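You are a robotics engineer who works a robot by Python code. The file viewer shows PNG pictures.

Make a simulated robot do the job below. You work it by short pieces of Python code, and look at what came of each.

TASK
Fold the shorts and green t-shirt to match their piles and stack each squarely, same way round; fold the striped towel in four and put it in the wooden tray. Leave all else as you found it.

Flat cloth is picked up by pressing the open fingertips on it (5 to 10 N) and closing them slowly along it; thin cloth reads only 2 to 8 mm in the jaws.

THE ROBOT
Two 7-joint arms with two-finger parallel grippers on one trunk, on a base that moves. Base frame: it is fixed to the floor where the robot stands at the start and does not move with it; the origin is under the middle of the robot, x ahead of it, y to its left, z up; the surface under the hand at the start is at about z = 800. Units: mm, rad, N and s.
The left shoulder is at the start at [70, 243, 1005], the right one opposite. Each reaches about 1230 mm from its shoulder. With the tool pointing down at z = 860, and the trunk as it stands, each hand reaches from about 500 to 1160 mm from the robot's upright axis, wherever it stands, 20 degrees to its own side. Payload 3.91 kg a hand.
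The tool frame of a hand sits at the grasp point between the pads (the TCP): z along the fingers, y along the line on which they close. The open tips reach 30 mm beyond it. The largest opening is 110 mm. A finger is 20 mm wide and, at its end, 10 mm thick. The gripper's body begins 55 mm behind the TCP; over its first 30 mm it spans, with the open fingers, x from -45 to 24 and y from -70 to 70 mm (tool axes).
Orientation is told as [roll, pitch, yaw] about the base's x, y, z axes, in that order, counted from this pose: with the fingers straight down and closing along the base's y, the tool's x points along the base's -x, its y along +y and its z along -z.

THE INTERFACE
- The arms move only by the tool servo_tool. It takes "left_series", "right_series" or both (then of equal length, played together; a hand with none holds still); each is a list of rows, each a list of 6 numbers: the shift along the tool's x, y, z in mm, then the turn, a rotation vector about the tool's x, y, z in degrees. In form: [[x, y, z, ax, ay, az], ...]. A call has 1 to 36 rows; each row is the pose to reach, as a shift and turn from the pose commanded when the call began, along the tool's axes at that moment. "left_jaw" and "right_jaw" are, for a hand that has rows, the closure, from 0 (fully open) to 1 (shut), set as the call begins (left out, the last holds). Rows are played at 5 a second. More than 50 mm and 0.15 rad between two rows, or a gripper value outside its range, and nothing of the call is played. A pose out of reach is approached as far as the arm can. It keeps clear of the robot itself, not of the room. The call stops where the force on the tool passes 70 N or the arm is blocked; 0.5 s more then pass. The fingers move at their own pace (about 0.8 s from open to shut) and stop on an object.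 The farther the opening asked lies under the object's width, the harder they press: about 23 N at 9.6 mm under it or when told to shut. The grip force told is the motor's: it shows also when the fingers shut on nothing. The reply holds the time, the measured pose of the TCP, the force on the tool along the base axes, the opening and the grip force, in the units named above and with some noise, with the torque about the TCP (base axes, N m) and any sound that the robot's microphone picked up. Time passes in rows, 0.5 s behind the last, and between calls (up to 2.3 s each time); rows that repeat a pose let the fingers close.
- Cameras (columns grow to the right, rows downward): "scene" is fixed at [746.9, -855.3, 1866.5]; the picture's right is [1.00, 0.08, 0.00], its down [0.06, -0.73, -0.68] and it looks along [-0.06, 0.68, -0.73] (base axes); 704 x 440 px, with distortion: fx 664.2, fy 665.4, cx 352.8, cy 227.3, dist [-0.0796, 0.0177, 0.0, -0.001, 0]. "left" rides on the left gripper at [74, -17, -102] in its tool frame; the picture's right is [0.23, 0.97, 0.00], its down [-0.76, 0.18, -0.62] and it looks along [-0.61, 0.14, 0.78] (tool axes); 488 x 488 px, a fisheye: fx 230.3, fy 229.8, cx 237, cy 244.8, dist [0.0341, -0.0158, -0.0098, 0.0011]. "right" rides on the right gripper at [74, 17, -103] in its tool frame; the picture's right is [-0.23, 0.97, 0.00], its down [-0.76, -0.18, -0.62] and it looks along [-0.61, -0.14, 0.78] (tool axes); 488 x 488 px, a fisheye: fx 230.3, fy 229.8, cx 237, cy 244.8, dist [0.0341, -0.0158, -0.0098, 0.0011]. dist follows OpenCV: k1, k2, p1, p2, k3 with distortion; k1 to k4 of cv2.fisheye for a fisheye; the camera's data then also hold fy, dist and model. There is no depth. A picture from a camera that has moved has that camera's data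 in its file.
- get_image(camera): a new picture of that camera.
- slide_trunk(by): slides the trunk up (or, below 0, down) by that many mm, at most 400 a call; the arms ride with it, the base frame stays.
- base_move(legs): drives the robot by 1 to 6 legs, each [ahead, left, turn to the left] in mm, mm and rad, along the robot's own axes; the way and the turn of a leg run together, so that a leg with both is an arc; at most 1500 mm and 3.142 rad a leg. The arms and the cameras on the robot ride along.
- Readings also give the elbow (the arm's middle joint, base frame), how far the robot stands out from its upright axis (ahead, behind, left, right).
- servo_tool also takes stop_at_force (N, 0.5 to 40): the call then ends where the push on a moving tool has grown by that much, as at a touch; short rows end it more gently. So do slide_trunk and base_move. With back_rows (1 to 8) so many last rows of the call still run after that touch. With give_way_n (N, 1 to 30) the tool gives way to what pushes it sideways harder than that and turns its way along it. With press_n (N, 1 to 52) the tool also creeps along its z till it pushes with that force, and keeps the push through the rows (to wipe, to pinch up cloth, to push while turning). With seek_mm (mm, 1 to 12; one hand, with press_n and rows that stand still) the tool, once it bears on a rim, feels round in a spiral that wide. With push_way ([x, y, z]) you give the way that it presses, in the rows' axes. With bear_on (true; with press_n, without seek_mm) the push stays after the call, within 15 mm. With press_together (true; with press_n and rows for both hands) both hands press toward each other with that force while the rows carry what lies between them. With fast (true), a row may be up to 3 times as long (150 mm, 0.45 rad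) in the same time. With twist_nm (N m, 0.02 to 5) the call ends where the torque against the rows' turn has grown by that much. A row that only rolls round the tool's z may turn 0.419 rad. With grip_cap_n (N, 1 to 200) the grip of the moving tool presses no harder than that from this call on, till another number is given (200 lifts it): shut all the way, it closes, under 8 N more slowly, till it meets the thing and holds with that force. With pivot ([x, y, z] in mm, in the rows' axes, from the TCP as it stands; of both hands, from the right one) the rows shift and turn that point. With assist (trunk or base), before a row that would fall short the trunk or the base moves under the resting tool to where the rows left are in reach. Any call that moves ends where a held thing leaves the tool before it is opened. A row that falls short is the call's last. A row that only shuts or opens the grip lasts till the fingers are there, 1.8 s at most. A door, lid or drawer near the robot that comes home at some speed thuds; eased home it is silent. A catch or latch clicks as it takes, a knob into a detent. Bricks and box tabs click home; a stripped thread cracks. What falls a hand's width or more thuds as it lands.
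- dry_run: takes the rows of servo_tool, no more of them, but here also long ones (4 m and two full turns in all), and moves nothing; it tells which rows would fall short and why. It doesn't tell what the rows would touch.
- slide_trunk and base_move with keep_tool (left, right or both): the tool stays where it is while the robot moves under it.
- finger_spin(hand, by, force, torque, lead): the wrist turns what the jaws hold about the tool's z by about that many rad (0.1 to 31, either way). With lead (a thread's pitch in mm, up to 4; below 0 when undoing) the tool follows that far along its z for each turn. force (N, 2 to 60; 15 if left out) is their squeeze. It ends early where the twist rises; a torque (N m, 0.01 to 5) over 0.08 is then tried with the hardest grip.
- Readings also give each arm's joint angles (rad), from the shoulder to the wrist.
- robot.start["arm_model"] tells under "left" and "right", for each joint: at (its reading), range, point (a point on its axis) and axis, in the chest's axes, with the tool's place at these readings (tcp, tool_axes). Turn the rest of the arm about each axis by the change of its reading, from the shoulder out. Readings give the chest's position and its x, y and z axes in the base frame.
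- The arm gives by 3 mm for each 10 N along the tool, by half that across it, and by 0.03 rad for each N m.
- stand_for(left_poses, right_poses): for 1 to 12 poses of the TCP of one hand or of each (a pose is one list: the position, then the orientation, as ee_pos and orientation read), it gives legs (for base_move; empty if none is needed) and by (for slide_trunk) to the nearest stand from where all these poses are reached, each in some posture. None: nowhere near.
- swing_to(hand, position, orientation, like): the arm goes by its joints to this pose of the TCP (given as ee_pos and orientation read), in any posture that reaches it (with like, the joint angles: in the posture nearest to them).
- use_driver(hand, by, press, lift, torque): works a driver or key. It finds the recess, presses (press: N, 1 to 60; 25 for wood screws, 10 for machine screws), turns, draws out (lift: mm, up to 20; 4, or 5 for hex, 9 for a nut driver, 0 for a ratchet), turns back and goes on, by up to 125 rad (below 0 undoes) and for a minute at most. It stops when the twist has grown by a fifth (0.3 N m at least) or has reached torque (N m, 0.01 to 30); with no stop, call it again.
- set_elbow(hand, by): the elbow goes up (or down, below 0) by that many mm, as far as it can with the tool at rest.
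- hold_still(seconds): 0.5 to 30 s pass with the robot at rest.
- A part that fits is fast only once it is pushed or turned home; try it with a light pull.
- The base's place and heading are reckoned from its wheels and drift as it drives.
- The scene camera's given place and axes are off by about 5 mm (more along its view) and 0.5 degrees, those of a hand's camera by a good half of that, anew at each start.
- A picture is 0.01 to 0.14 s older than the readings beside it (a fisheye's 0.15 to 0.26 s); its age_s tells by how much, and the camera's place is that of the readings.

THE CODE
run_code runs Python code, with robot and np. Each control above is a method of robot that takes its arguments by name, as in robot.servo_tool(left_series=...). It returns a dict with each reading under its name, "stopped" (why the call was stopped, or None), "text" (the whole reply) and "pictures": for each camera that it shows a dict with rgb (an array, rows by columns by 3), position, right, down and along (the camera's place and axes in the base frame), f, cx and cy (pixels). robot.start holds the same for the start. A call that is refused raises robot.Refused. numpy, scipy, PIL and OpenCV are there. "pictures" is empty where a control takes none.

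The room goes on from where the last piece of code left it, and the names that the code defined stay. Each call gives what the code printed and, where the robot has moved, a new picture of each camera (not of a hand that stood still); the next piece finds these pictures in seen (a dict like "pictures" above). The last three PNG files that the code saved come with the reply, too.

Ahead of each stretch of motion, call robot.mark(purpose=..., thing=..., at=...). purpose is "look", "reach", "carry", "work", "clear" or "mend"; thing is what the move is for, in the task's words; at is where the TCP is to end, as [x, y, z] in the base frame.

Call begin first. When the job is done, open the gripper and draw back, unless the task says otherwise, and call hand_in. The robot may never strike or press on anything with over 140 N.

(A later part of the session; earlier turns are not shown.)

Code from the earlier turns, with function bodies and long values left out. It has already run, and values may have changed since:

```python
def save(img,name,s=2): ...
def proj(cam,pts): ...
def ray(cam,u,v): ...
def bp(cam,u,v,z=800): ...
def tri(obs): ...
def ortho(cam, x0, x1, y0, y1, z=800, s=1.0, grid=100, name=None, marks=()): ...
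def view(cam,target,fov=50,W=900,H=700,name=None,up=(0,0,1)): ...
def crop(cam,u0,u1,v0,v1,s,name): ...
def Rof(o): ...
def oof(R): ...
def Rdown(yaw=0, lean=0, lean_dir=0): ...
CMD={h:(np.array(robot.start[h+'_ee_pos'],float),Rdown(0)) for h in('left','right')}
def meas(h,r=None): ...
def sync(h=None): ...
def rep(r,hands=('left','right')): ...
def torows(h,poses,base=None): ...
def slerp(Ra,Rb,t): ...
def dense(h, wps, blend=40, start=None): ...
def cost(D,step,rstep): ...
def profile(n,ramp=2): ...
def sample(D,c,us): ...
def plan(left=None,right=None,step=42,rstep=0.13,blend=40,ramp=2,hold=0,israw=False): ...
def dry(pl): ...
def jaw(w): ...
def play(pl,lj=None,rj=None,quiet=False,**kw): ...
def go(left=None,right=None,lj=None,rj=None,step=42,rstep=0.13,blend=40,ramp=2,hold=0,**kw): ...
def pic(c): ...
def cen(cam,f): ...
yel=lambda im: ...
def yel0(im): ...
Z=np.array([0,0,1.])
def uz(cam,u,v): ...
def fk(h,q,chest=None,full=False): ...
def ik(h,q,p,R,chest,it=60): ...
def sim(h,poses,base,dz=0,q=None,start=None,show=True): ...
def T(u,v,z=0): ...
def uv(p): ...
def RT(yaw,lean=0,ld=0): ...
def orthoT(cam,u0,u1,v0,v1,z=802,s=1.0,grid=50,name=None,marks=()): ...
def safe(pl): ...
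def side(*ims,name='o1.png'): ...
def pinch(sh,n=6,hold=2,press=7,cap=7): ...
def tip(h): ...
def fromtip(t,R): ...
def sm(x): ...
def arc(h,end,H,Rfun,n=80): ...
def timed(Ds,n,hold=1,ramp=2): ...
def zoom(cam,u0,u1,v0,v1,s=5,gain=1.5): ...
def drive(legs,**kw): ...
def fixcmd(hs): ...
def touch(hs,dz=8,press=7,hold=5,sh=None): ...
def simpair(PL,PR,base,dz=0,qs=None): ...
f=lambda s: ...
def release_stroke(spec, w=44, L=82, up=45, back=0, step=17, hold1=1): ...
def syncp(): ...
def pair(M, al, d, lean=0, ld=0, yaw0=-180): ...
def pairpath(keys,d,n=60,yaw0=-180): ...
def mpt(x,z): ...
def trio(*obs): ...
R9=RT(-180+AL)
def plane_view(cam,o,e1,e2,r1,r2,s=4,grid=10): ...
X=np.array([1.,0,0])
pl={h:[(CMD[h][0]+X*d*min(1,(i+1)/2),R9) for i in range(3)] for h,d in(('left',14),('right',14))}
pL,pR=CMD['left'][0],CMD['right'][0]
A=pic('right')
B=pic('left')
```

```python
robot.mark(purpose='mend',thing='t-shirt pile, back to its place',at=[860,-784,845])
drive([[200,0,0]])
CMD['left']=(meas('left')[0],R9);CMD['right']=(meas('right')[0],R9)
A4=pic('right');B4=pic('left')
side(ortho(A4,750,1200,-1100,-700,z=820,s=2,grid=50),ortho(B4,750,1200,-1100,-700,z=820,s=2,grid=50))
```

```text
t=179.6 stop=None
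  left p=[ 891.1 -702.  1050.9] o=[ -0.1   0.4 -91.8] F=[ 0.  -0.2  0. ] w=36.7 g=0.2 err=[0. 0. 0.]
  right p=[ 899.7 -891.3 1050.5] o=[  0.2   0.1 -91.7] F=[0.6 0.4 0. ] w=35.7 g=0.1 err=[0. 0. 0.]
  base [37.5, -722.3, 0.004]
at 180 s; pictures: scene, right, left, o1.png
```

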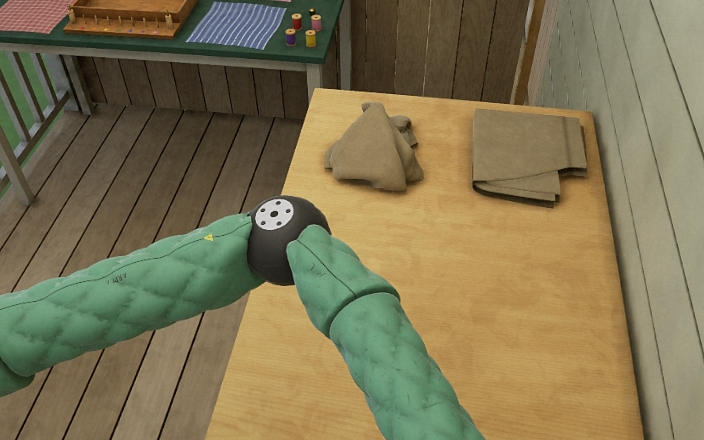

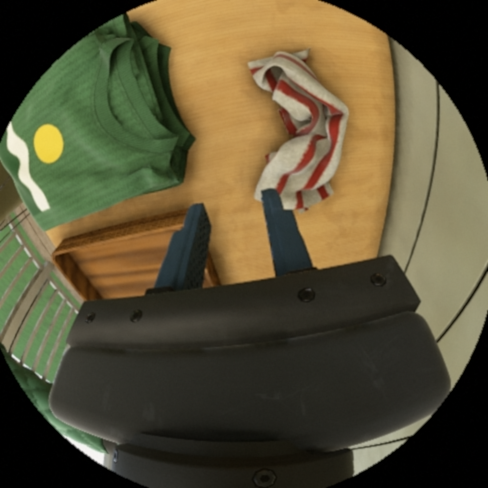

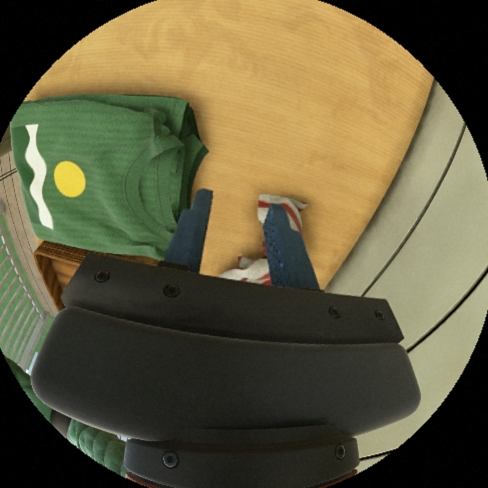

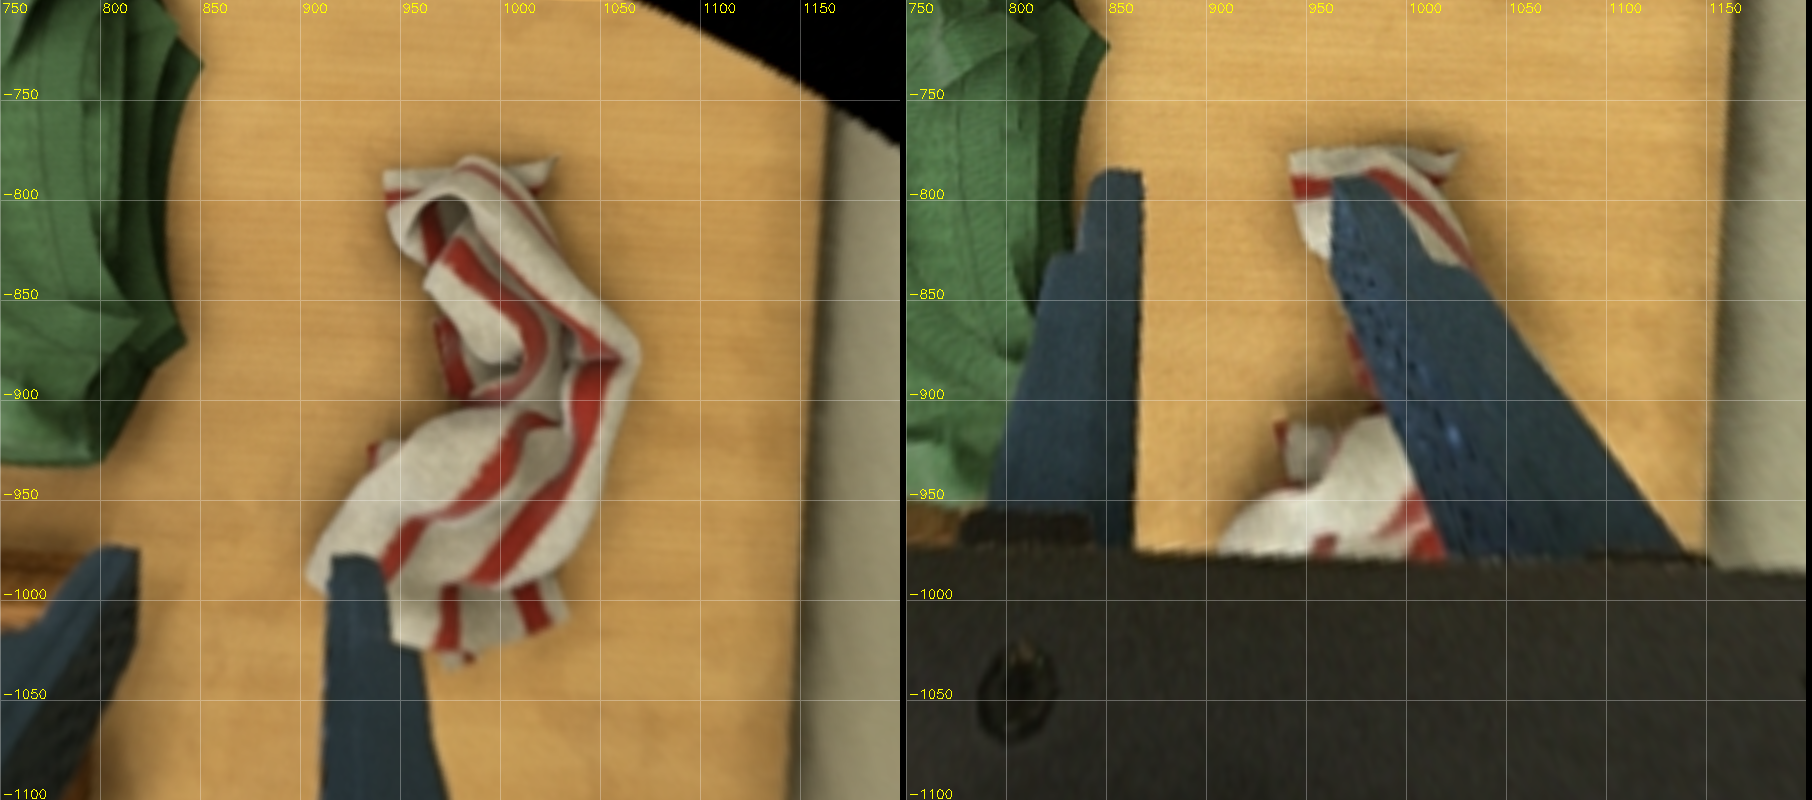

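```python
RP=RT(-88.2,15,181.8)
robot.mark(purpose='mend',thing='t-shirt pile, back to its place',at=[830,-788,842])
pl=safe(plan(left=[fromtip([885,-770,900],RP),fromtip([872,-787,815],RP)],right=[(np.array([1000,-1010,1000.]),R9),(np.array([1000,-1030,950.]),R9)],step=34))
r=play(pl,lj=4,rj=50)
r=go(left=[fromtip([824,-786,815],RP)],step=8,hold=0,stop_at_force=8)
r=go(left=[fromtip([850,-786,830],RP),(np.array([935,-790,935.]),R9)],lj=50,step=28,blend=15,hold=1)
A=pic('right');B=pic('left')
side(ortho(A,850,1150,-1100,-850,z=815,s=3,grid=50),ortho(B,750,1100,-900,-680,z=815,s=3,grid=50))
side(zoom(B,140,400,100,300,3.5,1.2),zoom(A,100,360,0,220,3.5,1.2),name='o2.png')
```

```text
t=181.8 stop=None
  left p=[ 879.  -785.7  842.5] o=[-15.    0.3 -91.9] F=[-0.1  0.4 -0.2] w=3.4 g=0.0 err=[-0.8  1.5 -1.5]
  right p=[  999.7 -1030.3   949.2] o=[  0.2   0.2 -91.7] F=[0.5 0.1 0.2] w=49.7 g=0.1 err=[-0.3 -0.3 -0.8]
  > left joints allow a turn about the tool's z of: [2.443, -3.84]
  > right joints allow a turn about the tool's z of: [3.84, -1.92]
t=183.7 stop=stopped in row 6 (left hand): the force on the tool changed by as much as was asked; the commanded pose now lies on the row's line, as far along as the tool got
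  left p=[ 854.8 -784.9  843.5] o=[-15.    0.3 -91.9] F=[0.  0.2 0.1] w=3.4 g=0.1 err=[23.   1.3 -0.5]
  > left joints allow a turn about the tool's z of: [2.443, -3.665]
  > stopped in row 6 (left hand): the force on the tool changed by as much as was asked; the commanded pose now lies on the row's line, as far along as the tool got
t=185.7 stop=None
  left p=[ 935.8 -789.9  934.7] o=[ -0.3   0.1 -91.4] F=[0.  0.1 0. ] w=49.8 g=0.0 err=[ 0.8  0.1 -0.3]
  > left joints allow a turn about the tool's z of: [2.269, -3.665]
at 186 s; pictures: scene, right, left, o1.png, o2.png
```

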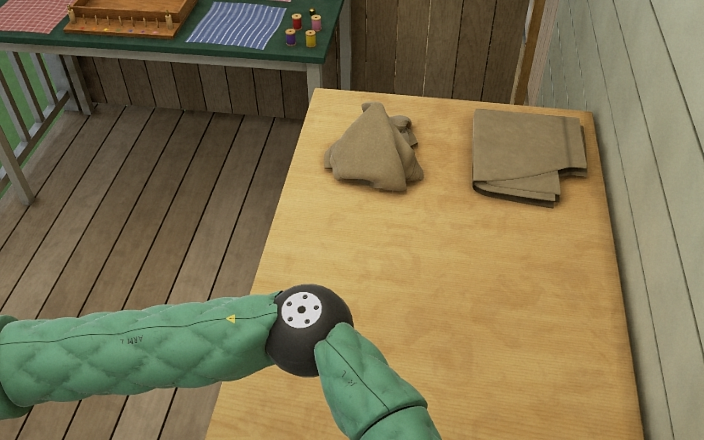

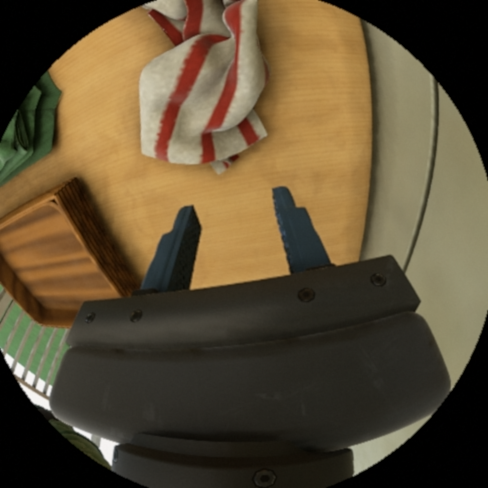

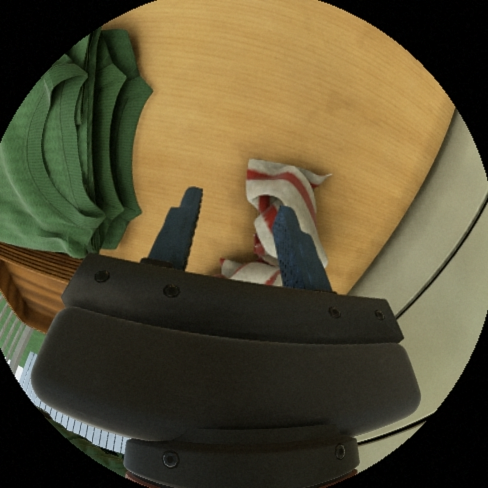

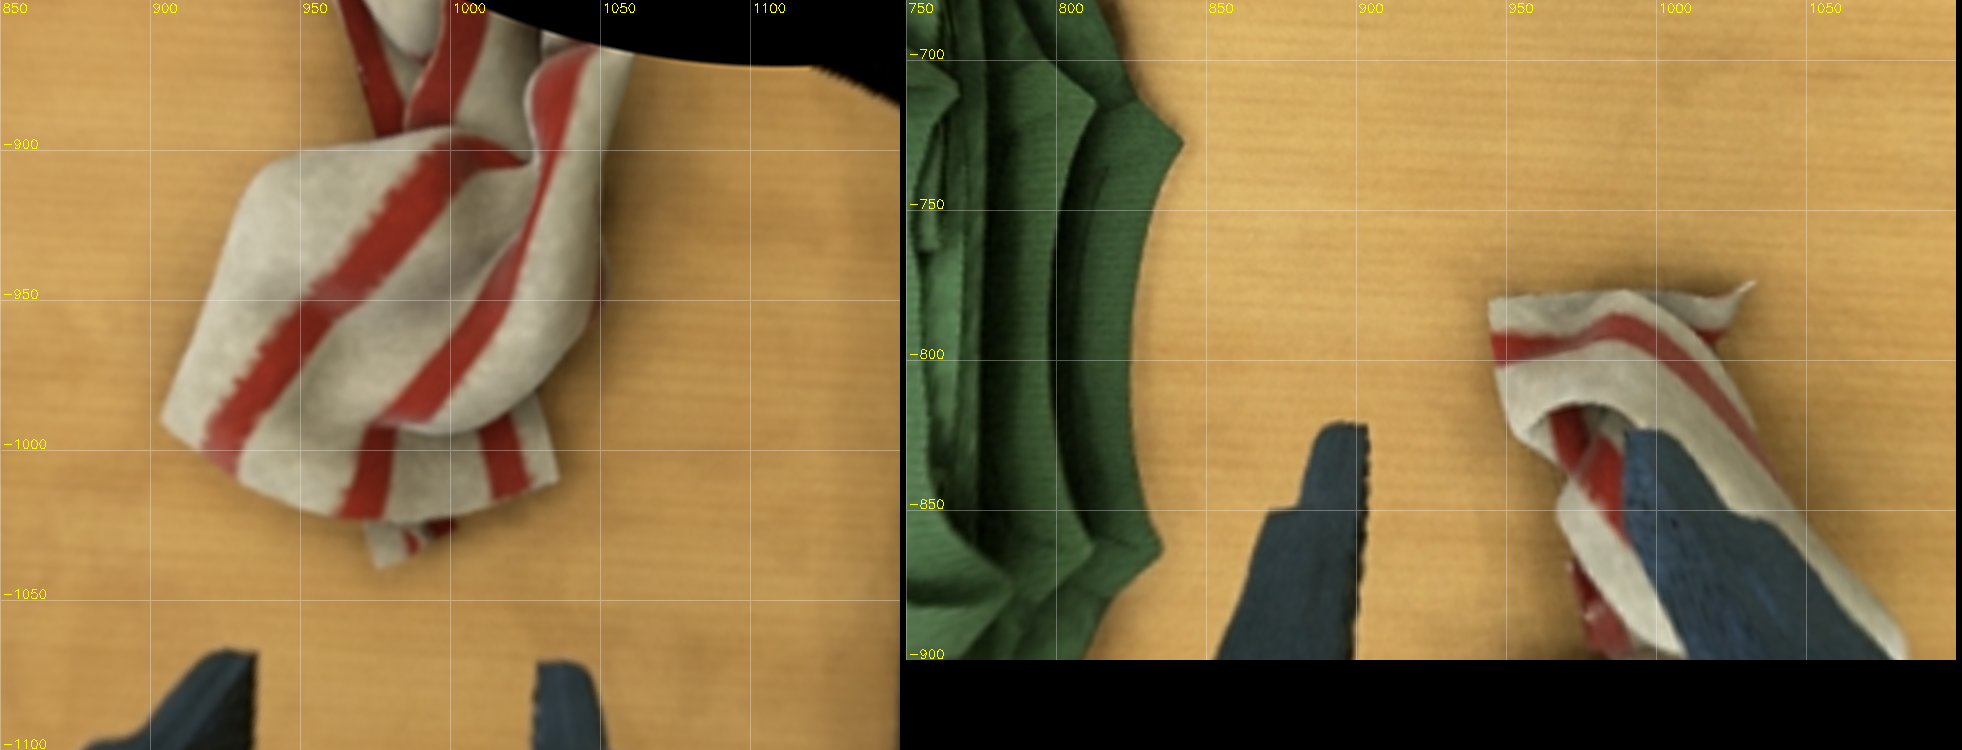

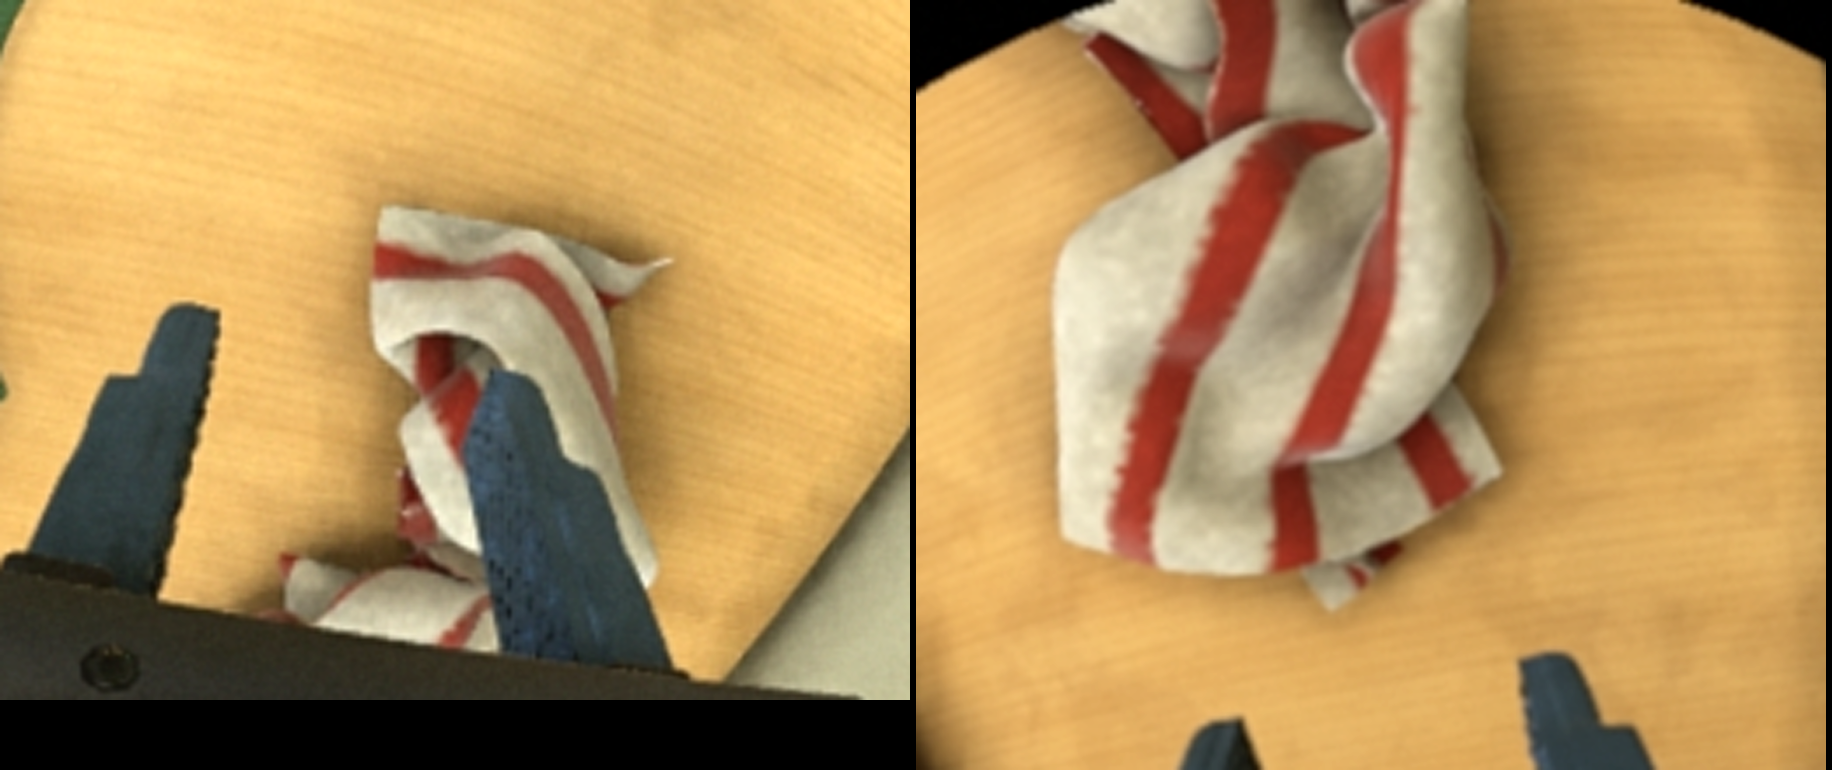

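```python
RA=Rdown(-135);RC=Rdown(-72.5)
pA=np.array([944.5,-779.5,0])+np.array([.707,-.707,0])*21;pC=np.array([1032,-999,0])+np.array([-.954,-.3,0])*20
robot.mark(purpose='reach',thing='striped towel, two corners',at=list(pA+Z*832))
pl=safe(plan(left=[(pA+Z*880,RA)],right=[(pC+Z*880,RC)],step=25,hold=1))
r=play(pl,lj=32,rj=32)
A=pic('right');B=pic('left')
side(ortho(A,930,1100,-1080,-930,z=803,s=5,grid=50,marks=[pC]),ortho(B,900,1070,-880,-730,z=803,s=5,grid=50,marks=[pA]))
```

```text
t=187.6 stop=None
  left p=[ 960.1 -794.1  878.5] o=[-4.000e-01 -1.000e-01 -1.348e+02] F=[-0.2  0.   0.1] w=31.9 g=0.0 err=[ 0.8  0.2 -1.5]
  right p=[ 1012.9 -1005.3   879.3] o=[  0.1   0.2 -72.7] F=[ 0.5  0.4 -0.1] w=31.6 g=0.0 err=[-0.  -0.3 -0.7]
  > left joints allow a turn about the tool's z of: [1.571, -4.363]
  > right joints allow a turn about the tool's z of: [4.189, -1.571]
at 188 s; pictures: scene, right, left, o1.png
```

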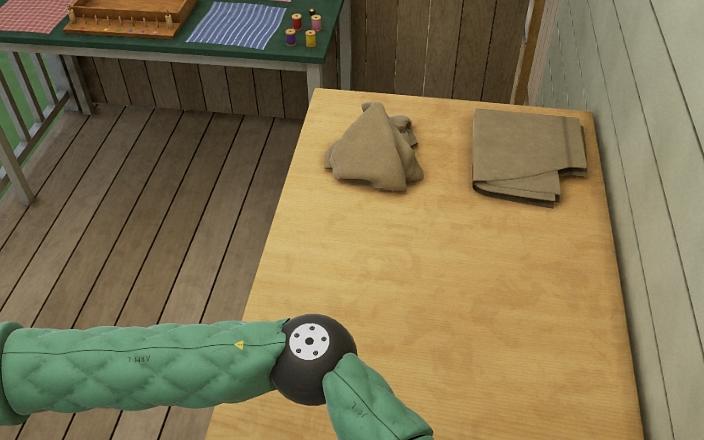

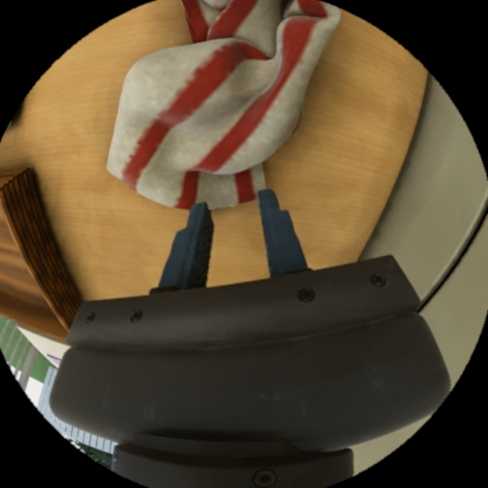

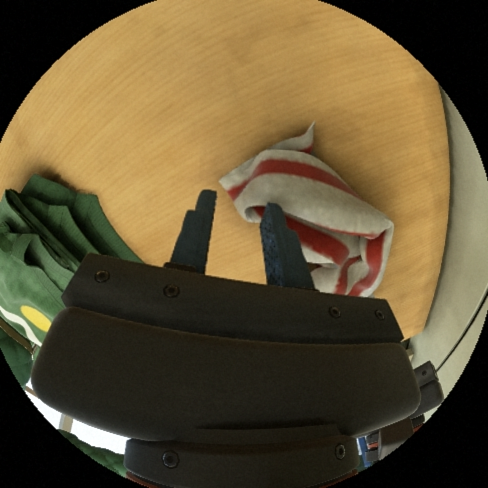

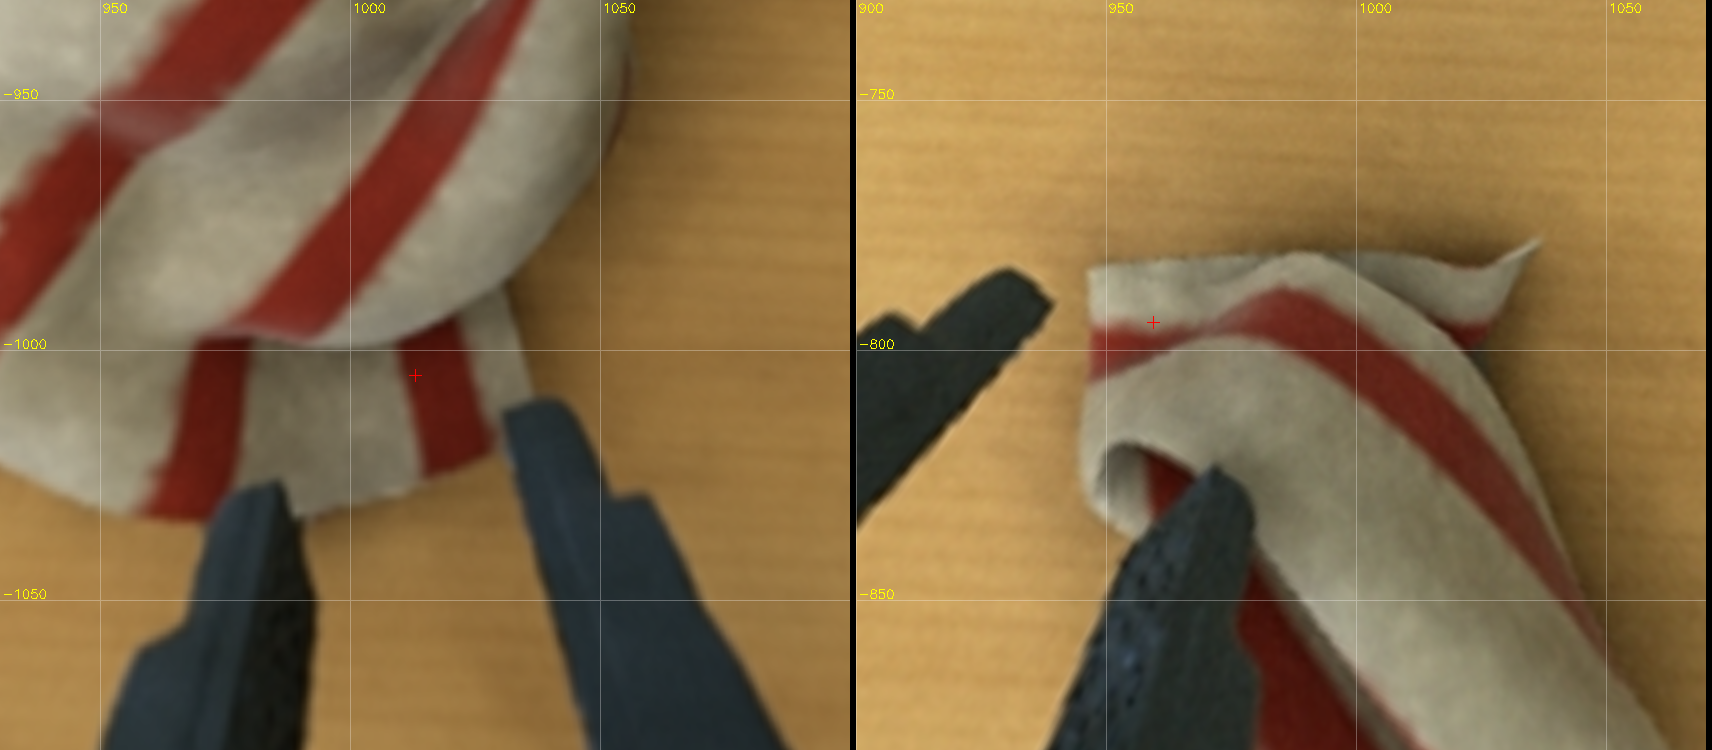

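```python
robot.mark(purpose='reach',thing='striped towel, two corners',at=[958.5,-795.5,832])
r=go(left=[(np.array([958,-795,848.]),RA)],right=[(np.array([1016,-1011,848.]),RC)],step=14,ramp=1)
r=touch(['left','right'],dz=11,hold=4,press=7)
r=pinch({'left':np.array([.707,-.707,0])*5,'right':np.array([-.954,-.3,0])*5},n=3,hold=4,cap=30);fixcmd(['left','right'])
robot.mark(purpose='carry',thing='striped towel',at=[940,-760,930])
r=go(left=[(np.array([945,-765,930.]),RA)],right=[(np.array([1000,-1020,930.]),RC)],step=20,hold=1,lj=0,rj=0,grip_cap_n=200)
A=pic('right');B=pic('left')
side(zoom(B,100,420,80,300,3,1.2),zoom(A,60,380,0,260,3,1.2),name='o2.png')
```

```text
t=188.8 stop=None
  left p=[ 958.4 -794.7  846.9] o=[  -0.4    0.  -134.7] F=[0.2 0.1 0.4] w=31.9 g=0.0 err=[ 0.4  0.3 -1.1]
  right p=[ 1015.6 -1010.7   847.5] o=[  0.1   0.3 -72.8] F=[0.3 0.5 0. ] w=31.6 g=0.0 err=[-0.4  0.3 -0.5]
  > left joints allow a turn about the tool's z of: [1.571, -4.363]
  > right joints allow a turn about the tool's z of: [4.363, -1.571]
t=190.2 stop=None
  left p=[ 958.2 -795.3  836.4] o=[   0.     0.  -134.7] F=[-0.8  0.4  8.3] w=31.6 g=0.0 err=[ 0.2 -0.3 -0.6]
  right p=[ 1015.8 -1010.6   833.9] o=[ -0.1   0.3 -72.7] F=[-0.5 -0.5  7.5] w=32.1 g=0.6 err=[-0.2  0.4 -3.1]
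  > left joints allow a turn about the tool's z of: [1.571, -4.363]
  > right joints allow a turn about the tool's z of: [4.363, -1.571]
t=191.8 stop=None
  left p=[ 962.  -798.   835.4] o=[ 0.000e+00  1.000e-01 -1.346e+02] F=[-1.6  1.6  7.3] w=2.1 g=23.1 err=[ 0.3  0.8 -1. ]
  right p=[ 1011.7 -1011.9   833.8] o=[  0.4   0.2 -72.7] F=[2.  0.2 6.4] w=0.0 g=17.9 err=[ 0.7  0.2 -0.1]
  > left joints allow a turn about the tool's z of: [1.571, -4.363]
  > right joints allow a turn about the tool's z of: [4.363, -1.571]
t=193.8 stop=None
  left p=[ 945.1 -765.7  929.2] o=[-1.000e-01  0.000e+00 -1.347e+02] F=[0.2 0.1 0. ] w=2.1 g=23.8 err=[ 0.1 -0.7 -0.8]
  right p=[  998.6 -1020.5   928.5] o=[  0.4   0.3 -72.7] F=[0.3 0.2 0.1] w=0.0 g=18.3 err=[-1.4 -0.5 -1.5]
  > left joints allow a turn about the tool's z of: [1.571, -4.363]
  > right joints allow a turn about the tool's z of: [4.189, -1.571]
at 194 s; pictures: scene, right, left, o2.png
```

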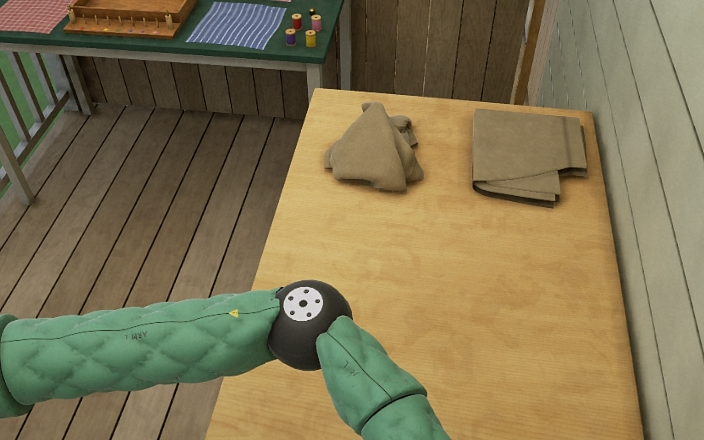

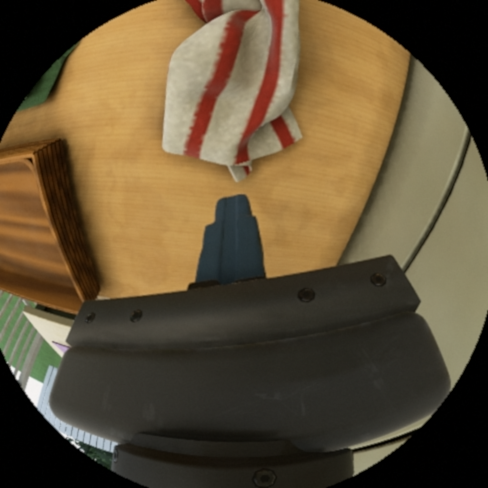

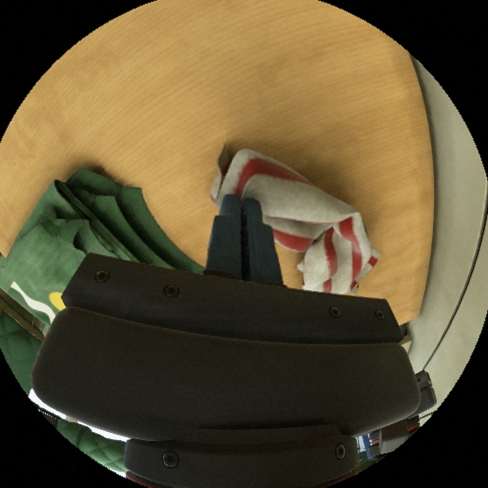

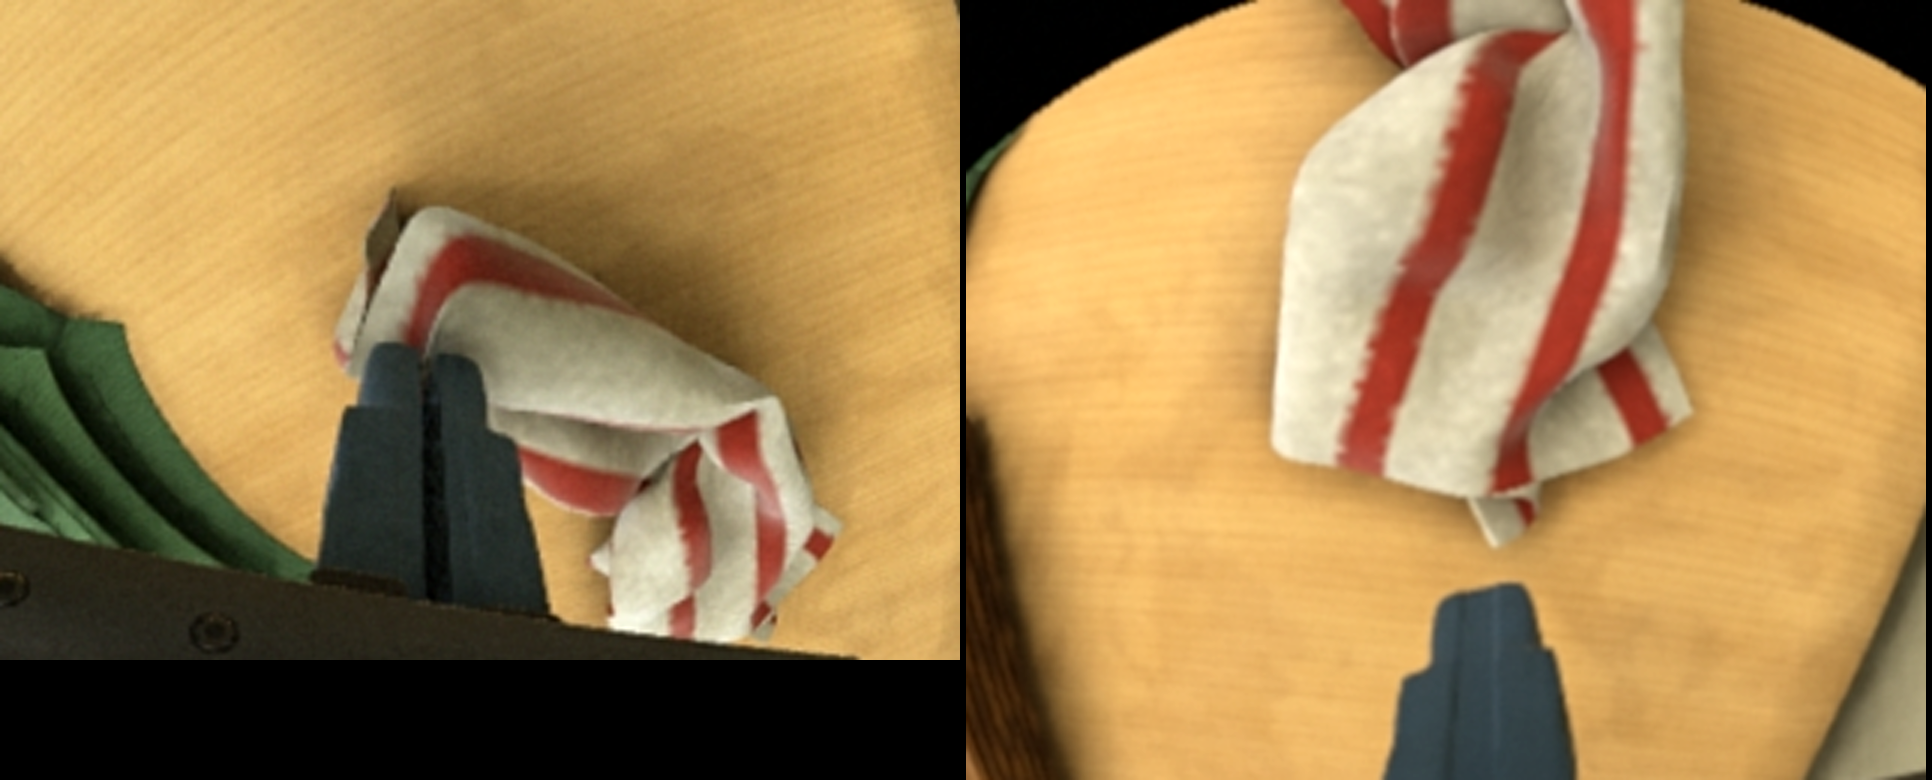

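```python
side(ortho(A,880,1100,-1080,-880,z=805,s=4,grid=50),ortho(B,880,1120,-1080,-720,z=820,s=2.4,grid=50))
```

```text
at 194 s; pictures: o1.png
```

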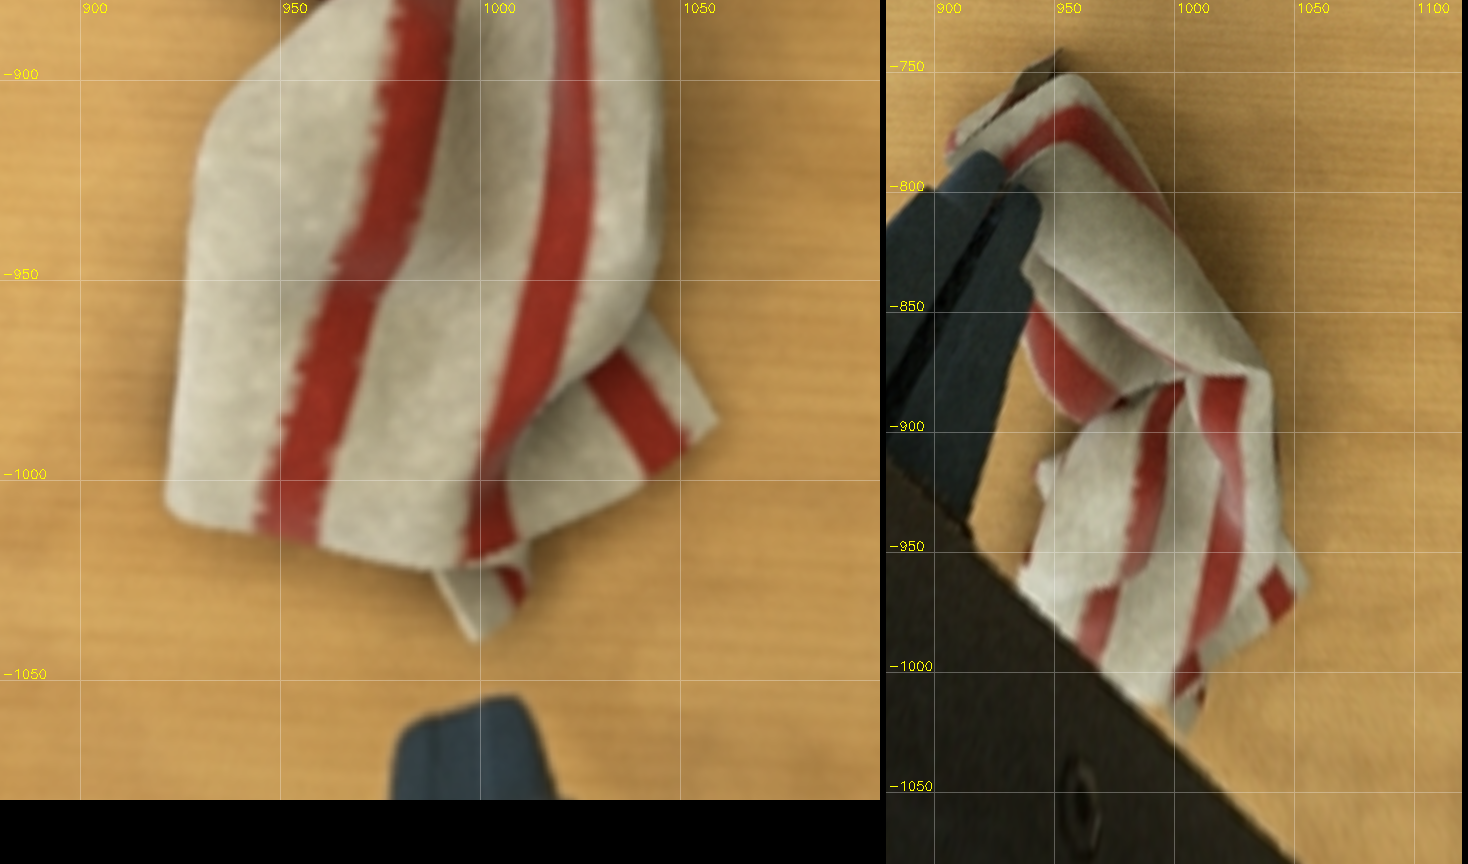

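```python
dC=np.array([-.86,-.51,0]);RC=Rdown(-59.3,6,210.7);tC=np.array([1029,-990,0.])
robot.mark(purpose='mend',thing='striped towel, second corner',at=[1031,-989,835])
r=go(right=[fromtip(tC+Z*850,RC),fromtip(tC+Z*820,RC)],rj=44,step=20,blend=15)
r=touch(['right'],dz=11,hold=4,press=8)
A=pic('right');i1=zoom(A,130,350,90,270,3,1.2)
r=pinch({'right':dC*14},n=9,hold=0,cap=7,press=8)
A=pic('right');i2=zoom(A,130,350,90,270,3,1.2)
r=pinch({'right':dC*0},n=1,hold=3,cap=30,press=8);fixcmd(['right'])
A=pic('right');i3=zoom(A,130,350,90,270,3,1.2)
side(i1,i2,i3)
```

```text
t=195.9 stop=None
  right p=[1031.2 -989.2  848.1] o=[ -5.7   0.1 -59.6] F=[0.6 0.5 0.1] w=43.5 g=0.1 err=[-0.5 -0.8 -1.7]
  > right joints allow a turn about the tool's z of: [4.538, -1.396]
t=197.3 stop=None
  right p=[1029.9 -989.7  834.1] o=[ -5.4   0.2 -59.6] F=[-0.3 -0.5  8.7] w=43.3 g=0.1 err=[-0.8 -0.7 -4.8]
  > right joints allow a turn about the tool's z of: [4.538, -1.396]
t=199.8 stop=None
  right p=[1017.5 -996.7  832.7] o=[ -5.3   0.2 -59.7] F=[1.8 0.5 6.7] w=13.2 g=1.2 err=[-0.4  0.1 -1.4]
  > right joints allow a turn about the tool's z of: [4.538, -1.396]
t=200.9 stop=None
  right p=[1017.7 -996.7  832.4] o=[ -5.5   0.1 -59.6] F=[-0.7  2.   8.4] w=3.6 g=5.0 err=[ 0.2  0.  -0.3]
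  > right joints allow a turn about the tool's z of: [4.538, -1.396]
at 201 s; pictures: scene, right, o1.png
```

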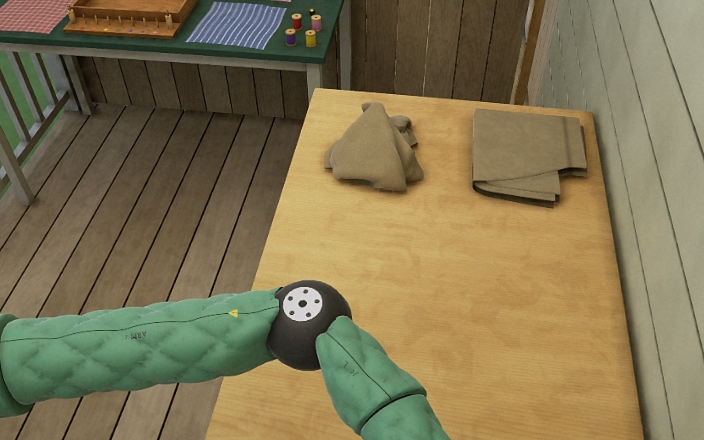

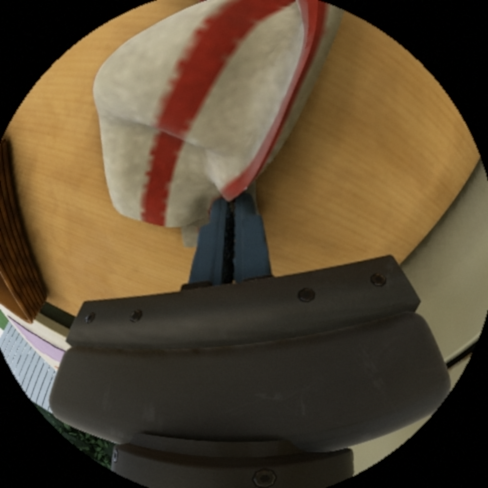

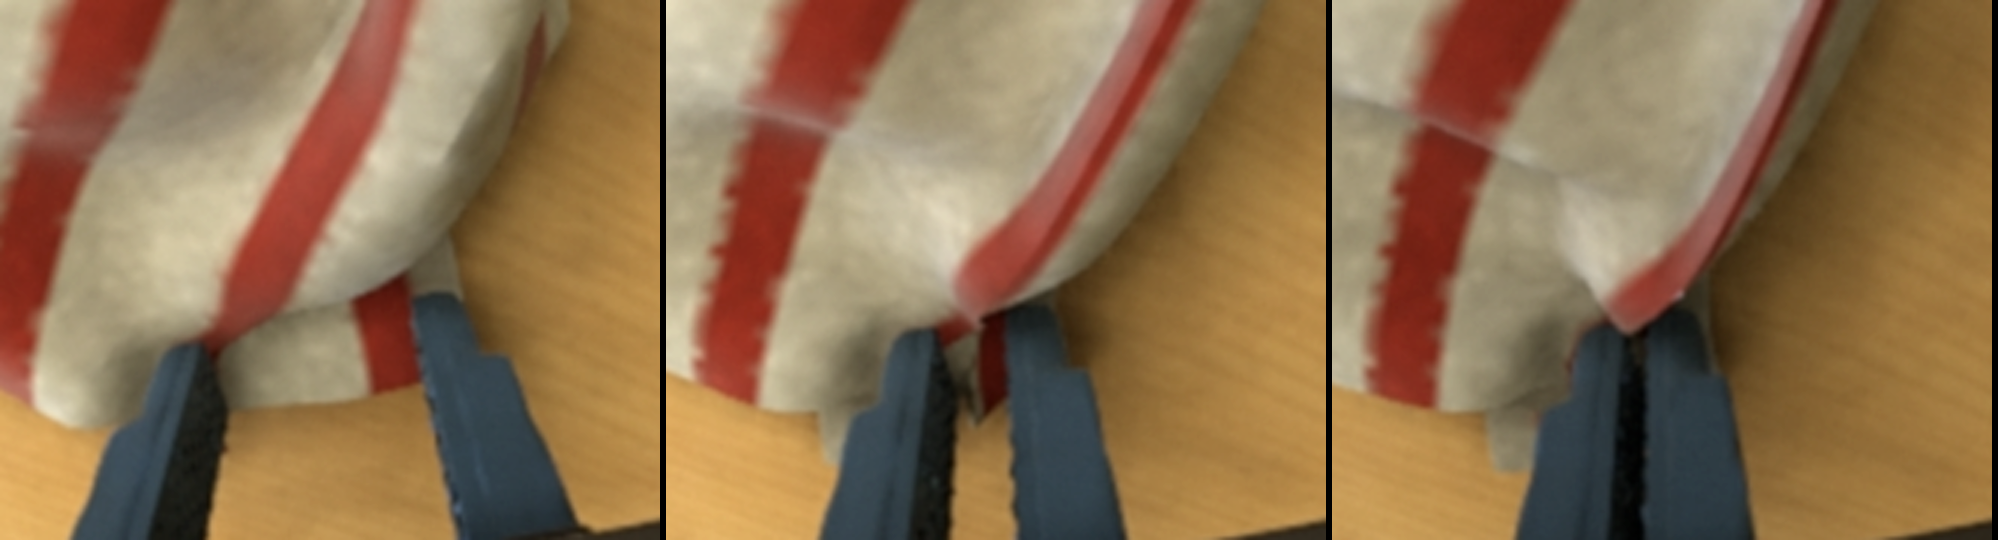

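```python
robot.mark(purpose='carry',thing='striped towel',at=[930,-700,1200])
pl=safe(plan(left=[(np.array([955,-745,1040.]),Rdown(-155)),(np.array([930,-700,1190.]),Rdown(-190))],right=[(np.array([1015,-1000,940.]),Rdown(-65)),(np.array([930,-1000,1190.]),Rdown(-93))],step=30,hold=2))
r=play(pl,lj=0,rj=0,grip_cap_n=200)
A=pic('right');B=pic('left')
side(zoom(B,0,488,0,320,1.9,1.1),zoom(A,0,488,0,320,1.9,1.1),name='o2.png')
```

```text
t=204.4 stop=None
  left p=[ 931.  -701.4 1189. ] o=[  0.   -0.3 170.2] F=[-0.1 -2.6 -0.4] w=2.1 g=22.9 err=[ 1.  -1.4 -1. ]
  right p=[  928.7 -1001.   1189. ] o=[  0.3   0.5 -93.2] F=[ 0.5  2.8 -0.3] w=3.2 g=3.0 err=[-1.3 -1.  -1. ]
  > left joints allow a turn about the tool's z of: [0.524, -5.76]
  > right joints allow a turn about the tool's z of: [3.84, -2.094]
at 205 s; pictures: scene, right, left, o2.png
```

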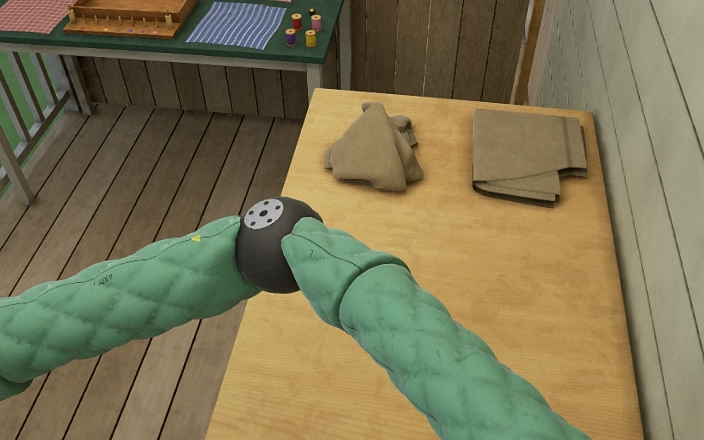

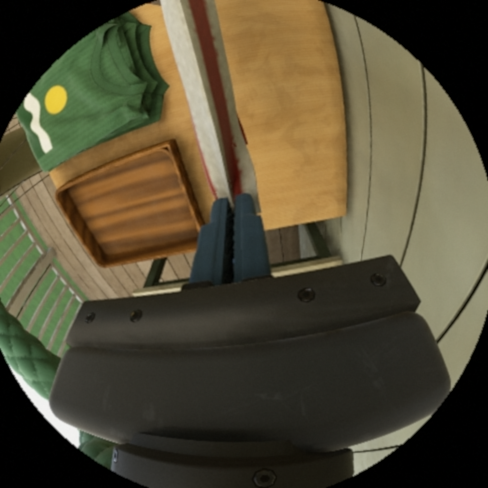

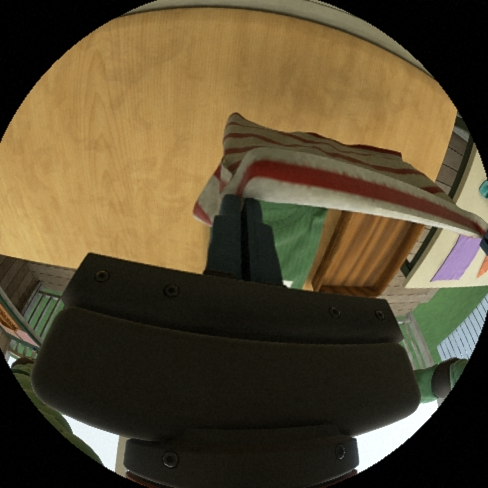

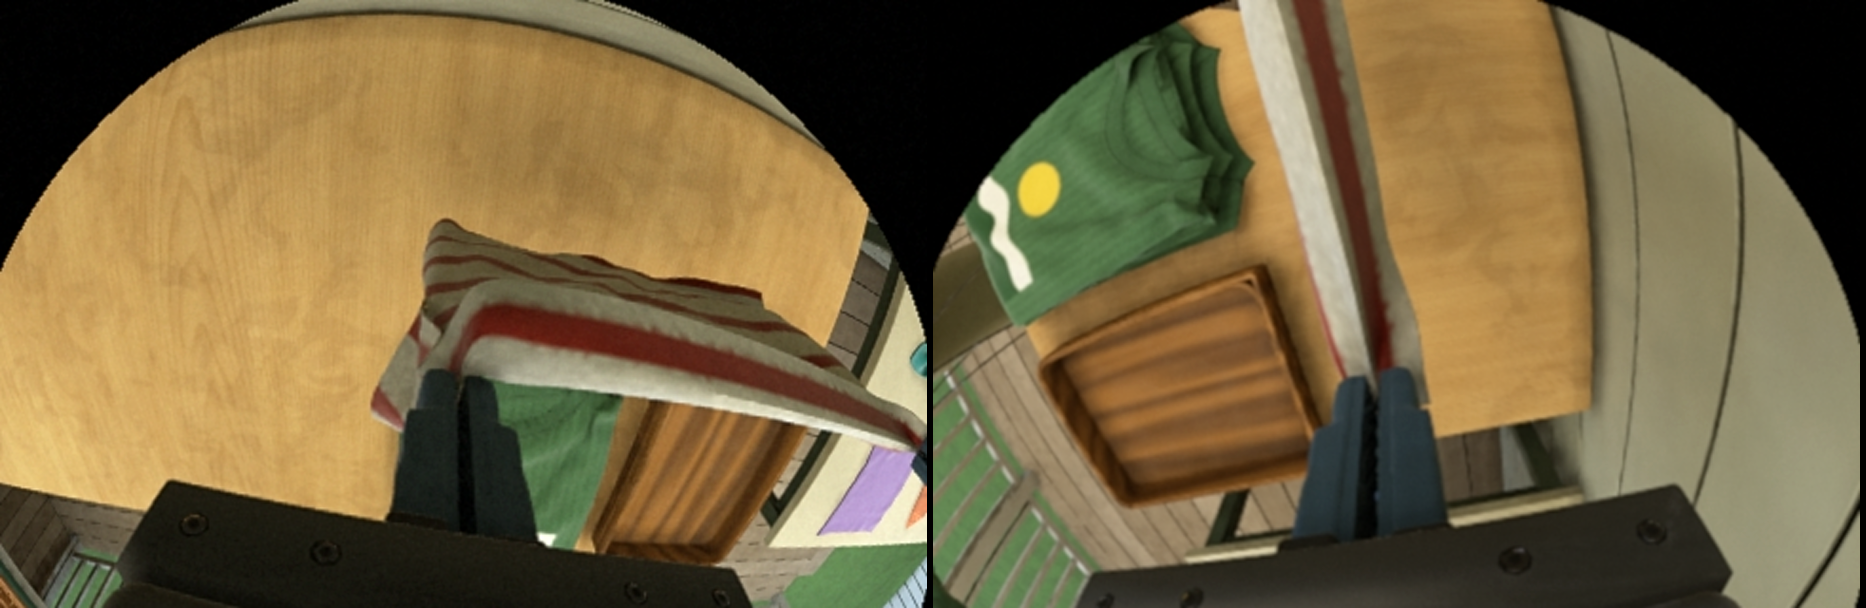

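```python
robot.mark(purpose='carry',thing='striped towel',at=[930,10,1200])
pL,pR=CMD['left'][0],CMD['right'][0]
r=go(left=[(pL+[0,-5,10],Rdown(-200))],right=[(pR+[0,5,10],Rdown(-93))],step=6,rstep=.1,ramp=0,hold=0)
drive([[10,720,0]])
A=pic('right');B=pic('left');Sx=pic('scene')
side(zoom(B,150,488,80,300,2.6,1.3),zoom(Sx,380,600,120,440,2.6,1.2),name='o2.png')
```

```text
t=206.3 stop=None
  left p=[ 929.7 -704.4 1199.6] o=[ -0.2   0.  160.3] F=[ 0.1  0.1 -0.2] w=2.1 g=22.8 err=[-0.3  0.6 -0.4]
  right p=[ 927.8 -995.8 1198.3] o=[  0.3   0.3 -93.2] F=[ 0.6  0.5 -0.2] w=3.2 g=3.3 err=[-2.2 -0.8 -1.7]
  > left joints allow a turn about the tool's z of: [0.349, -5.934]
  > right joints allow a turn about the tool's z of: [3.84, -2.094]
t=210.2 stop=None
  left p=[ 936.7   24.6 1199.1] o=[-1.000e-01  1.000e-01  1.604e+02] F=[ 0.4  0.3 -0.3] w=2.1 g=23.1 err=[0. 0. 0.]
  right p=[ 935.2 -265.9 1199.6] o=[  0.4   0.2 -93.1] F=[ 0.1  0.3 -0.3] w=3.2 g=3.0 err=[0. 0. 0.]
  base [43.7, 2.2, 0.01]
at 211 s; pictures: scene, right, left, o2.png
```

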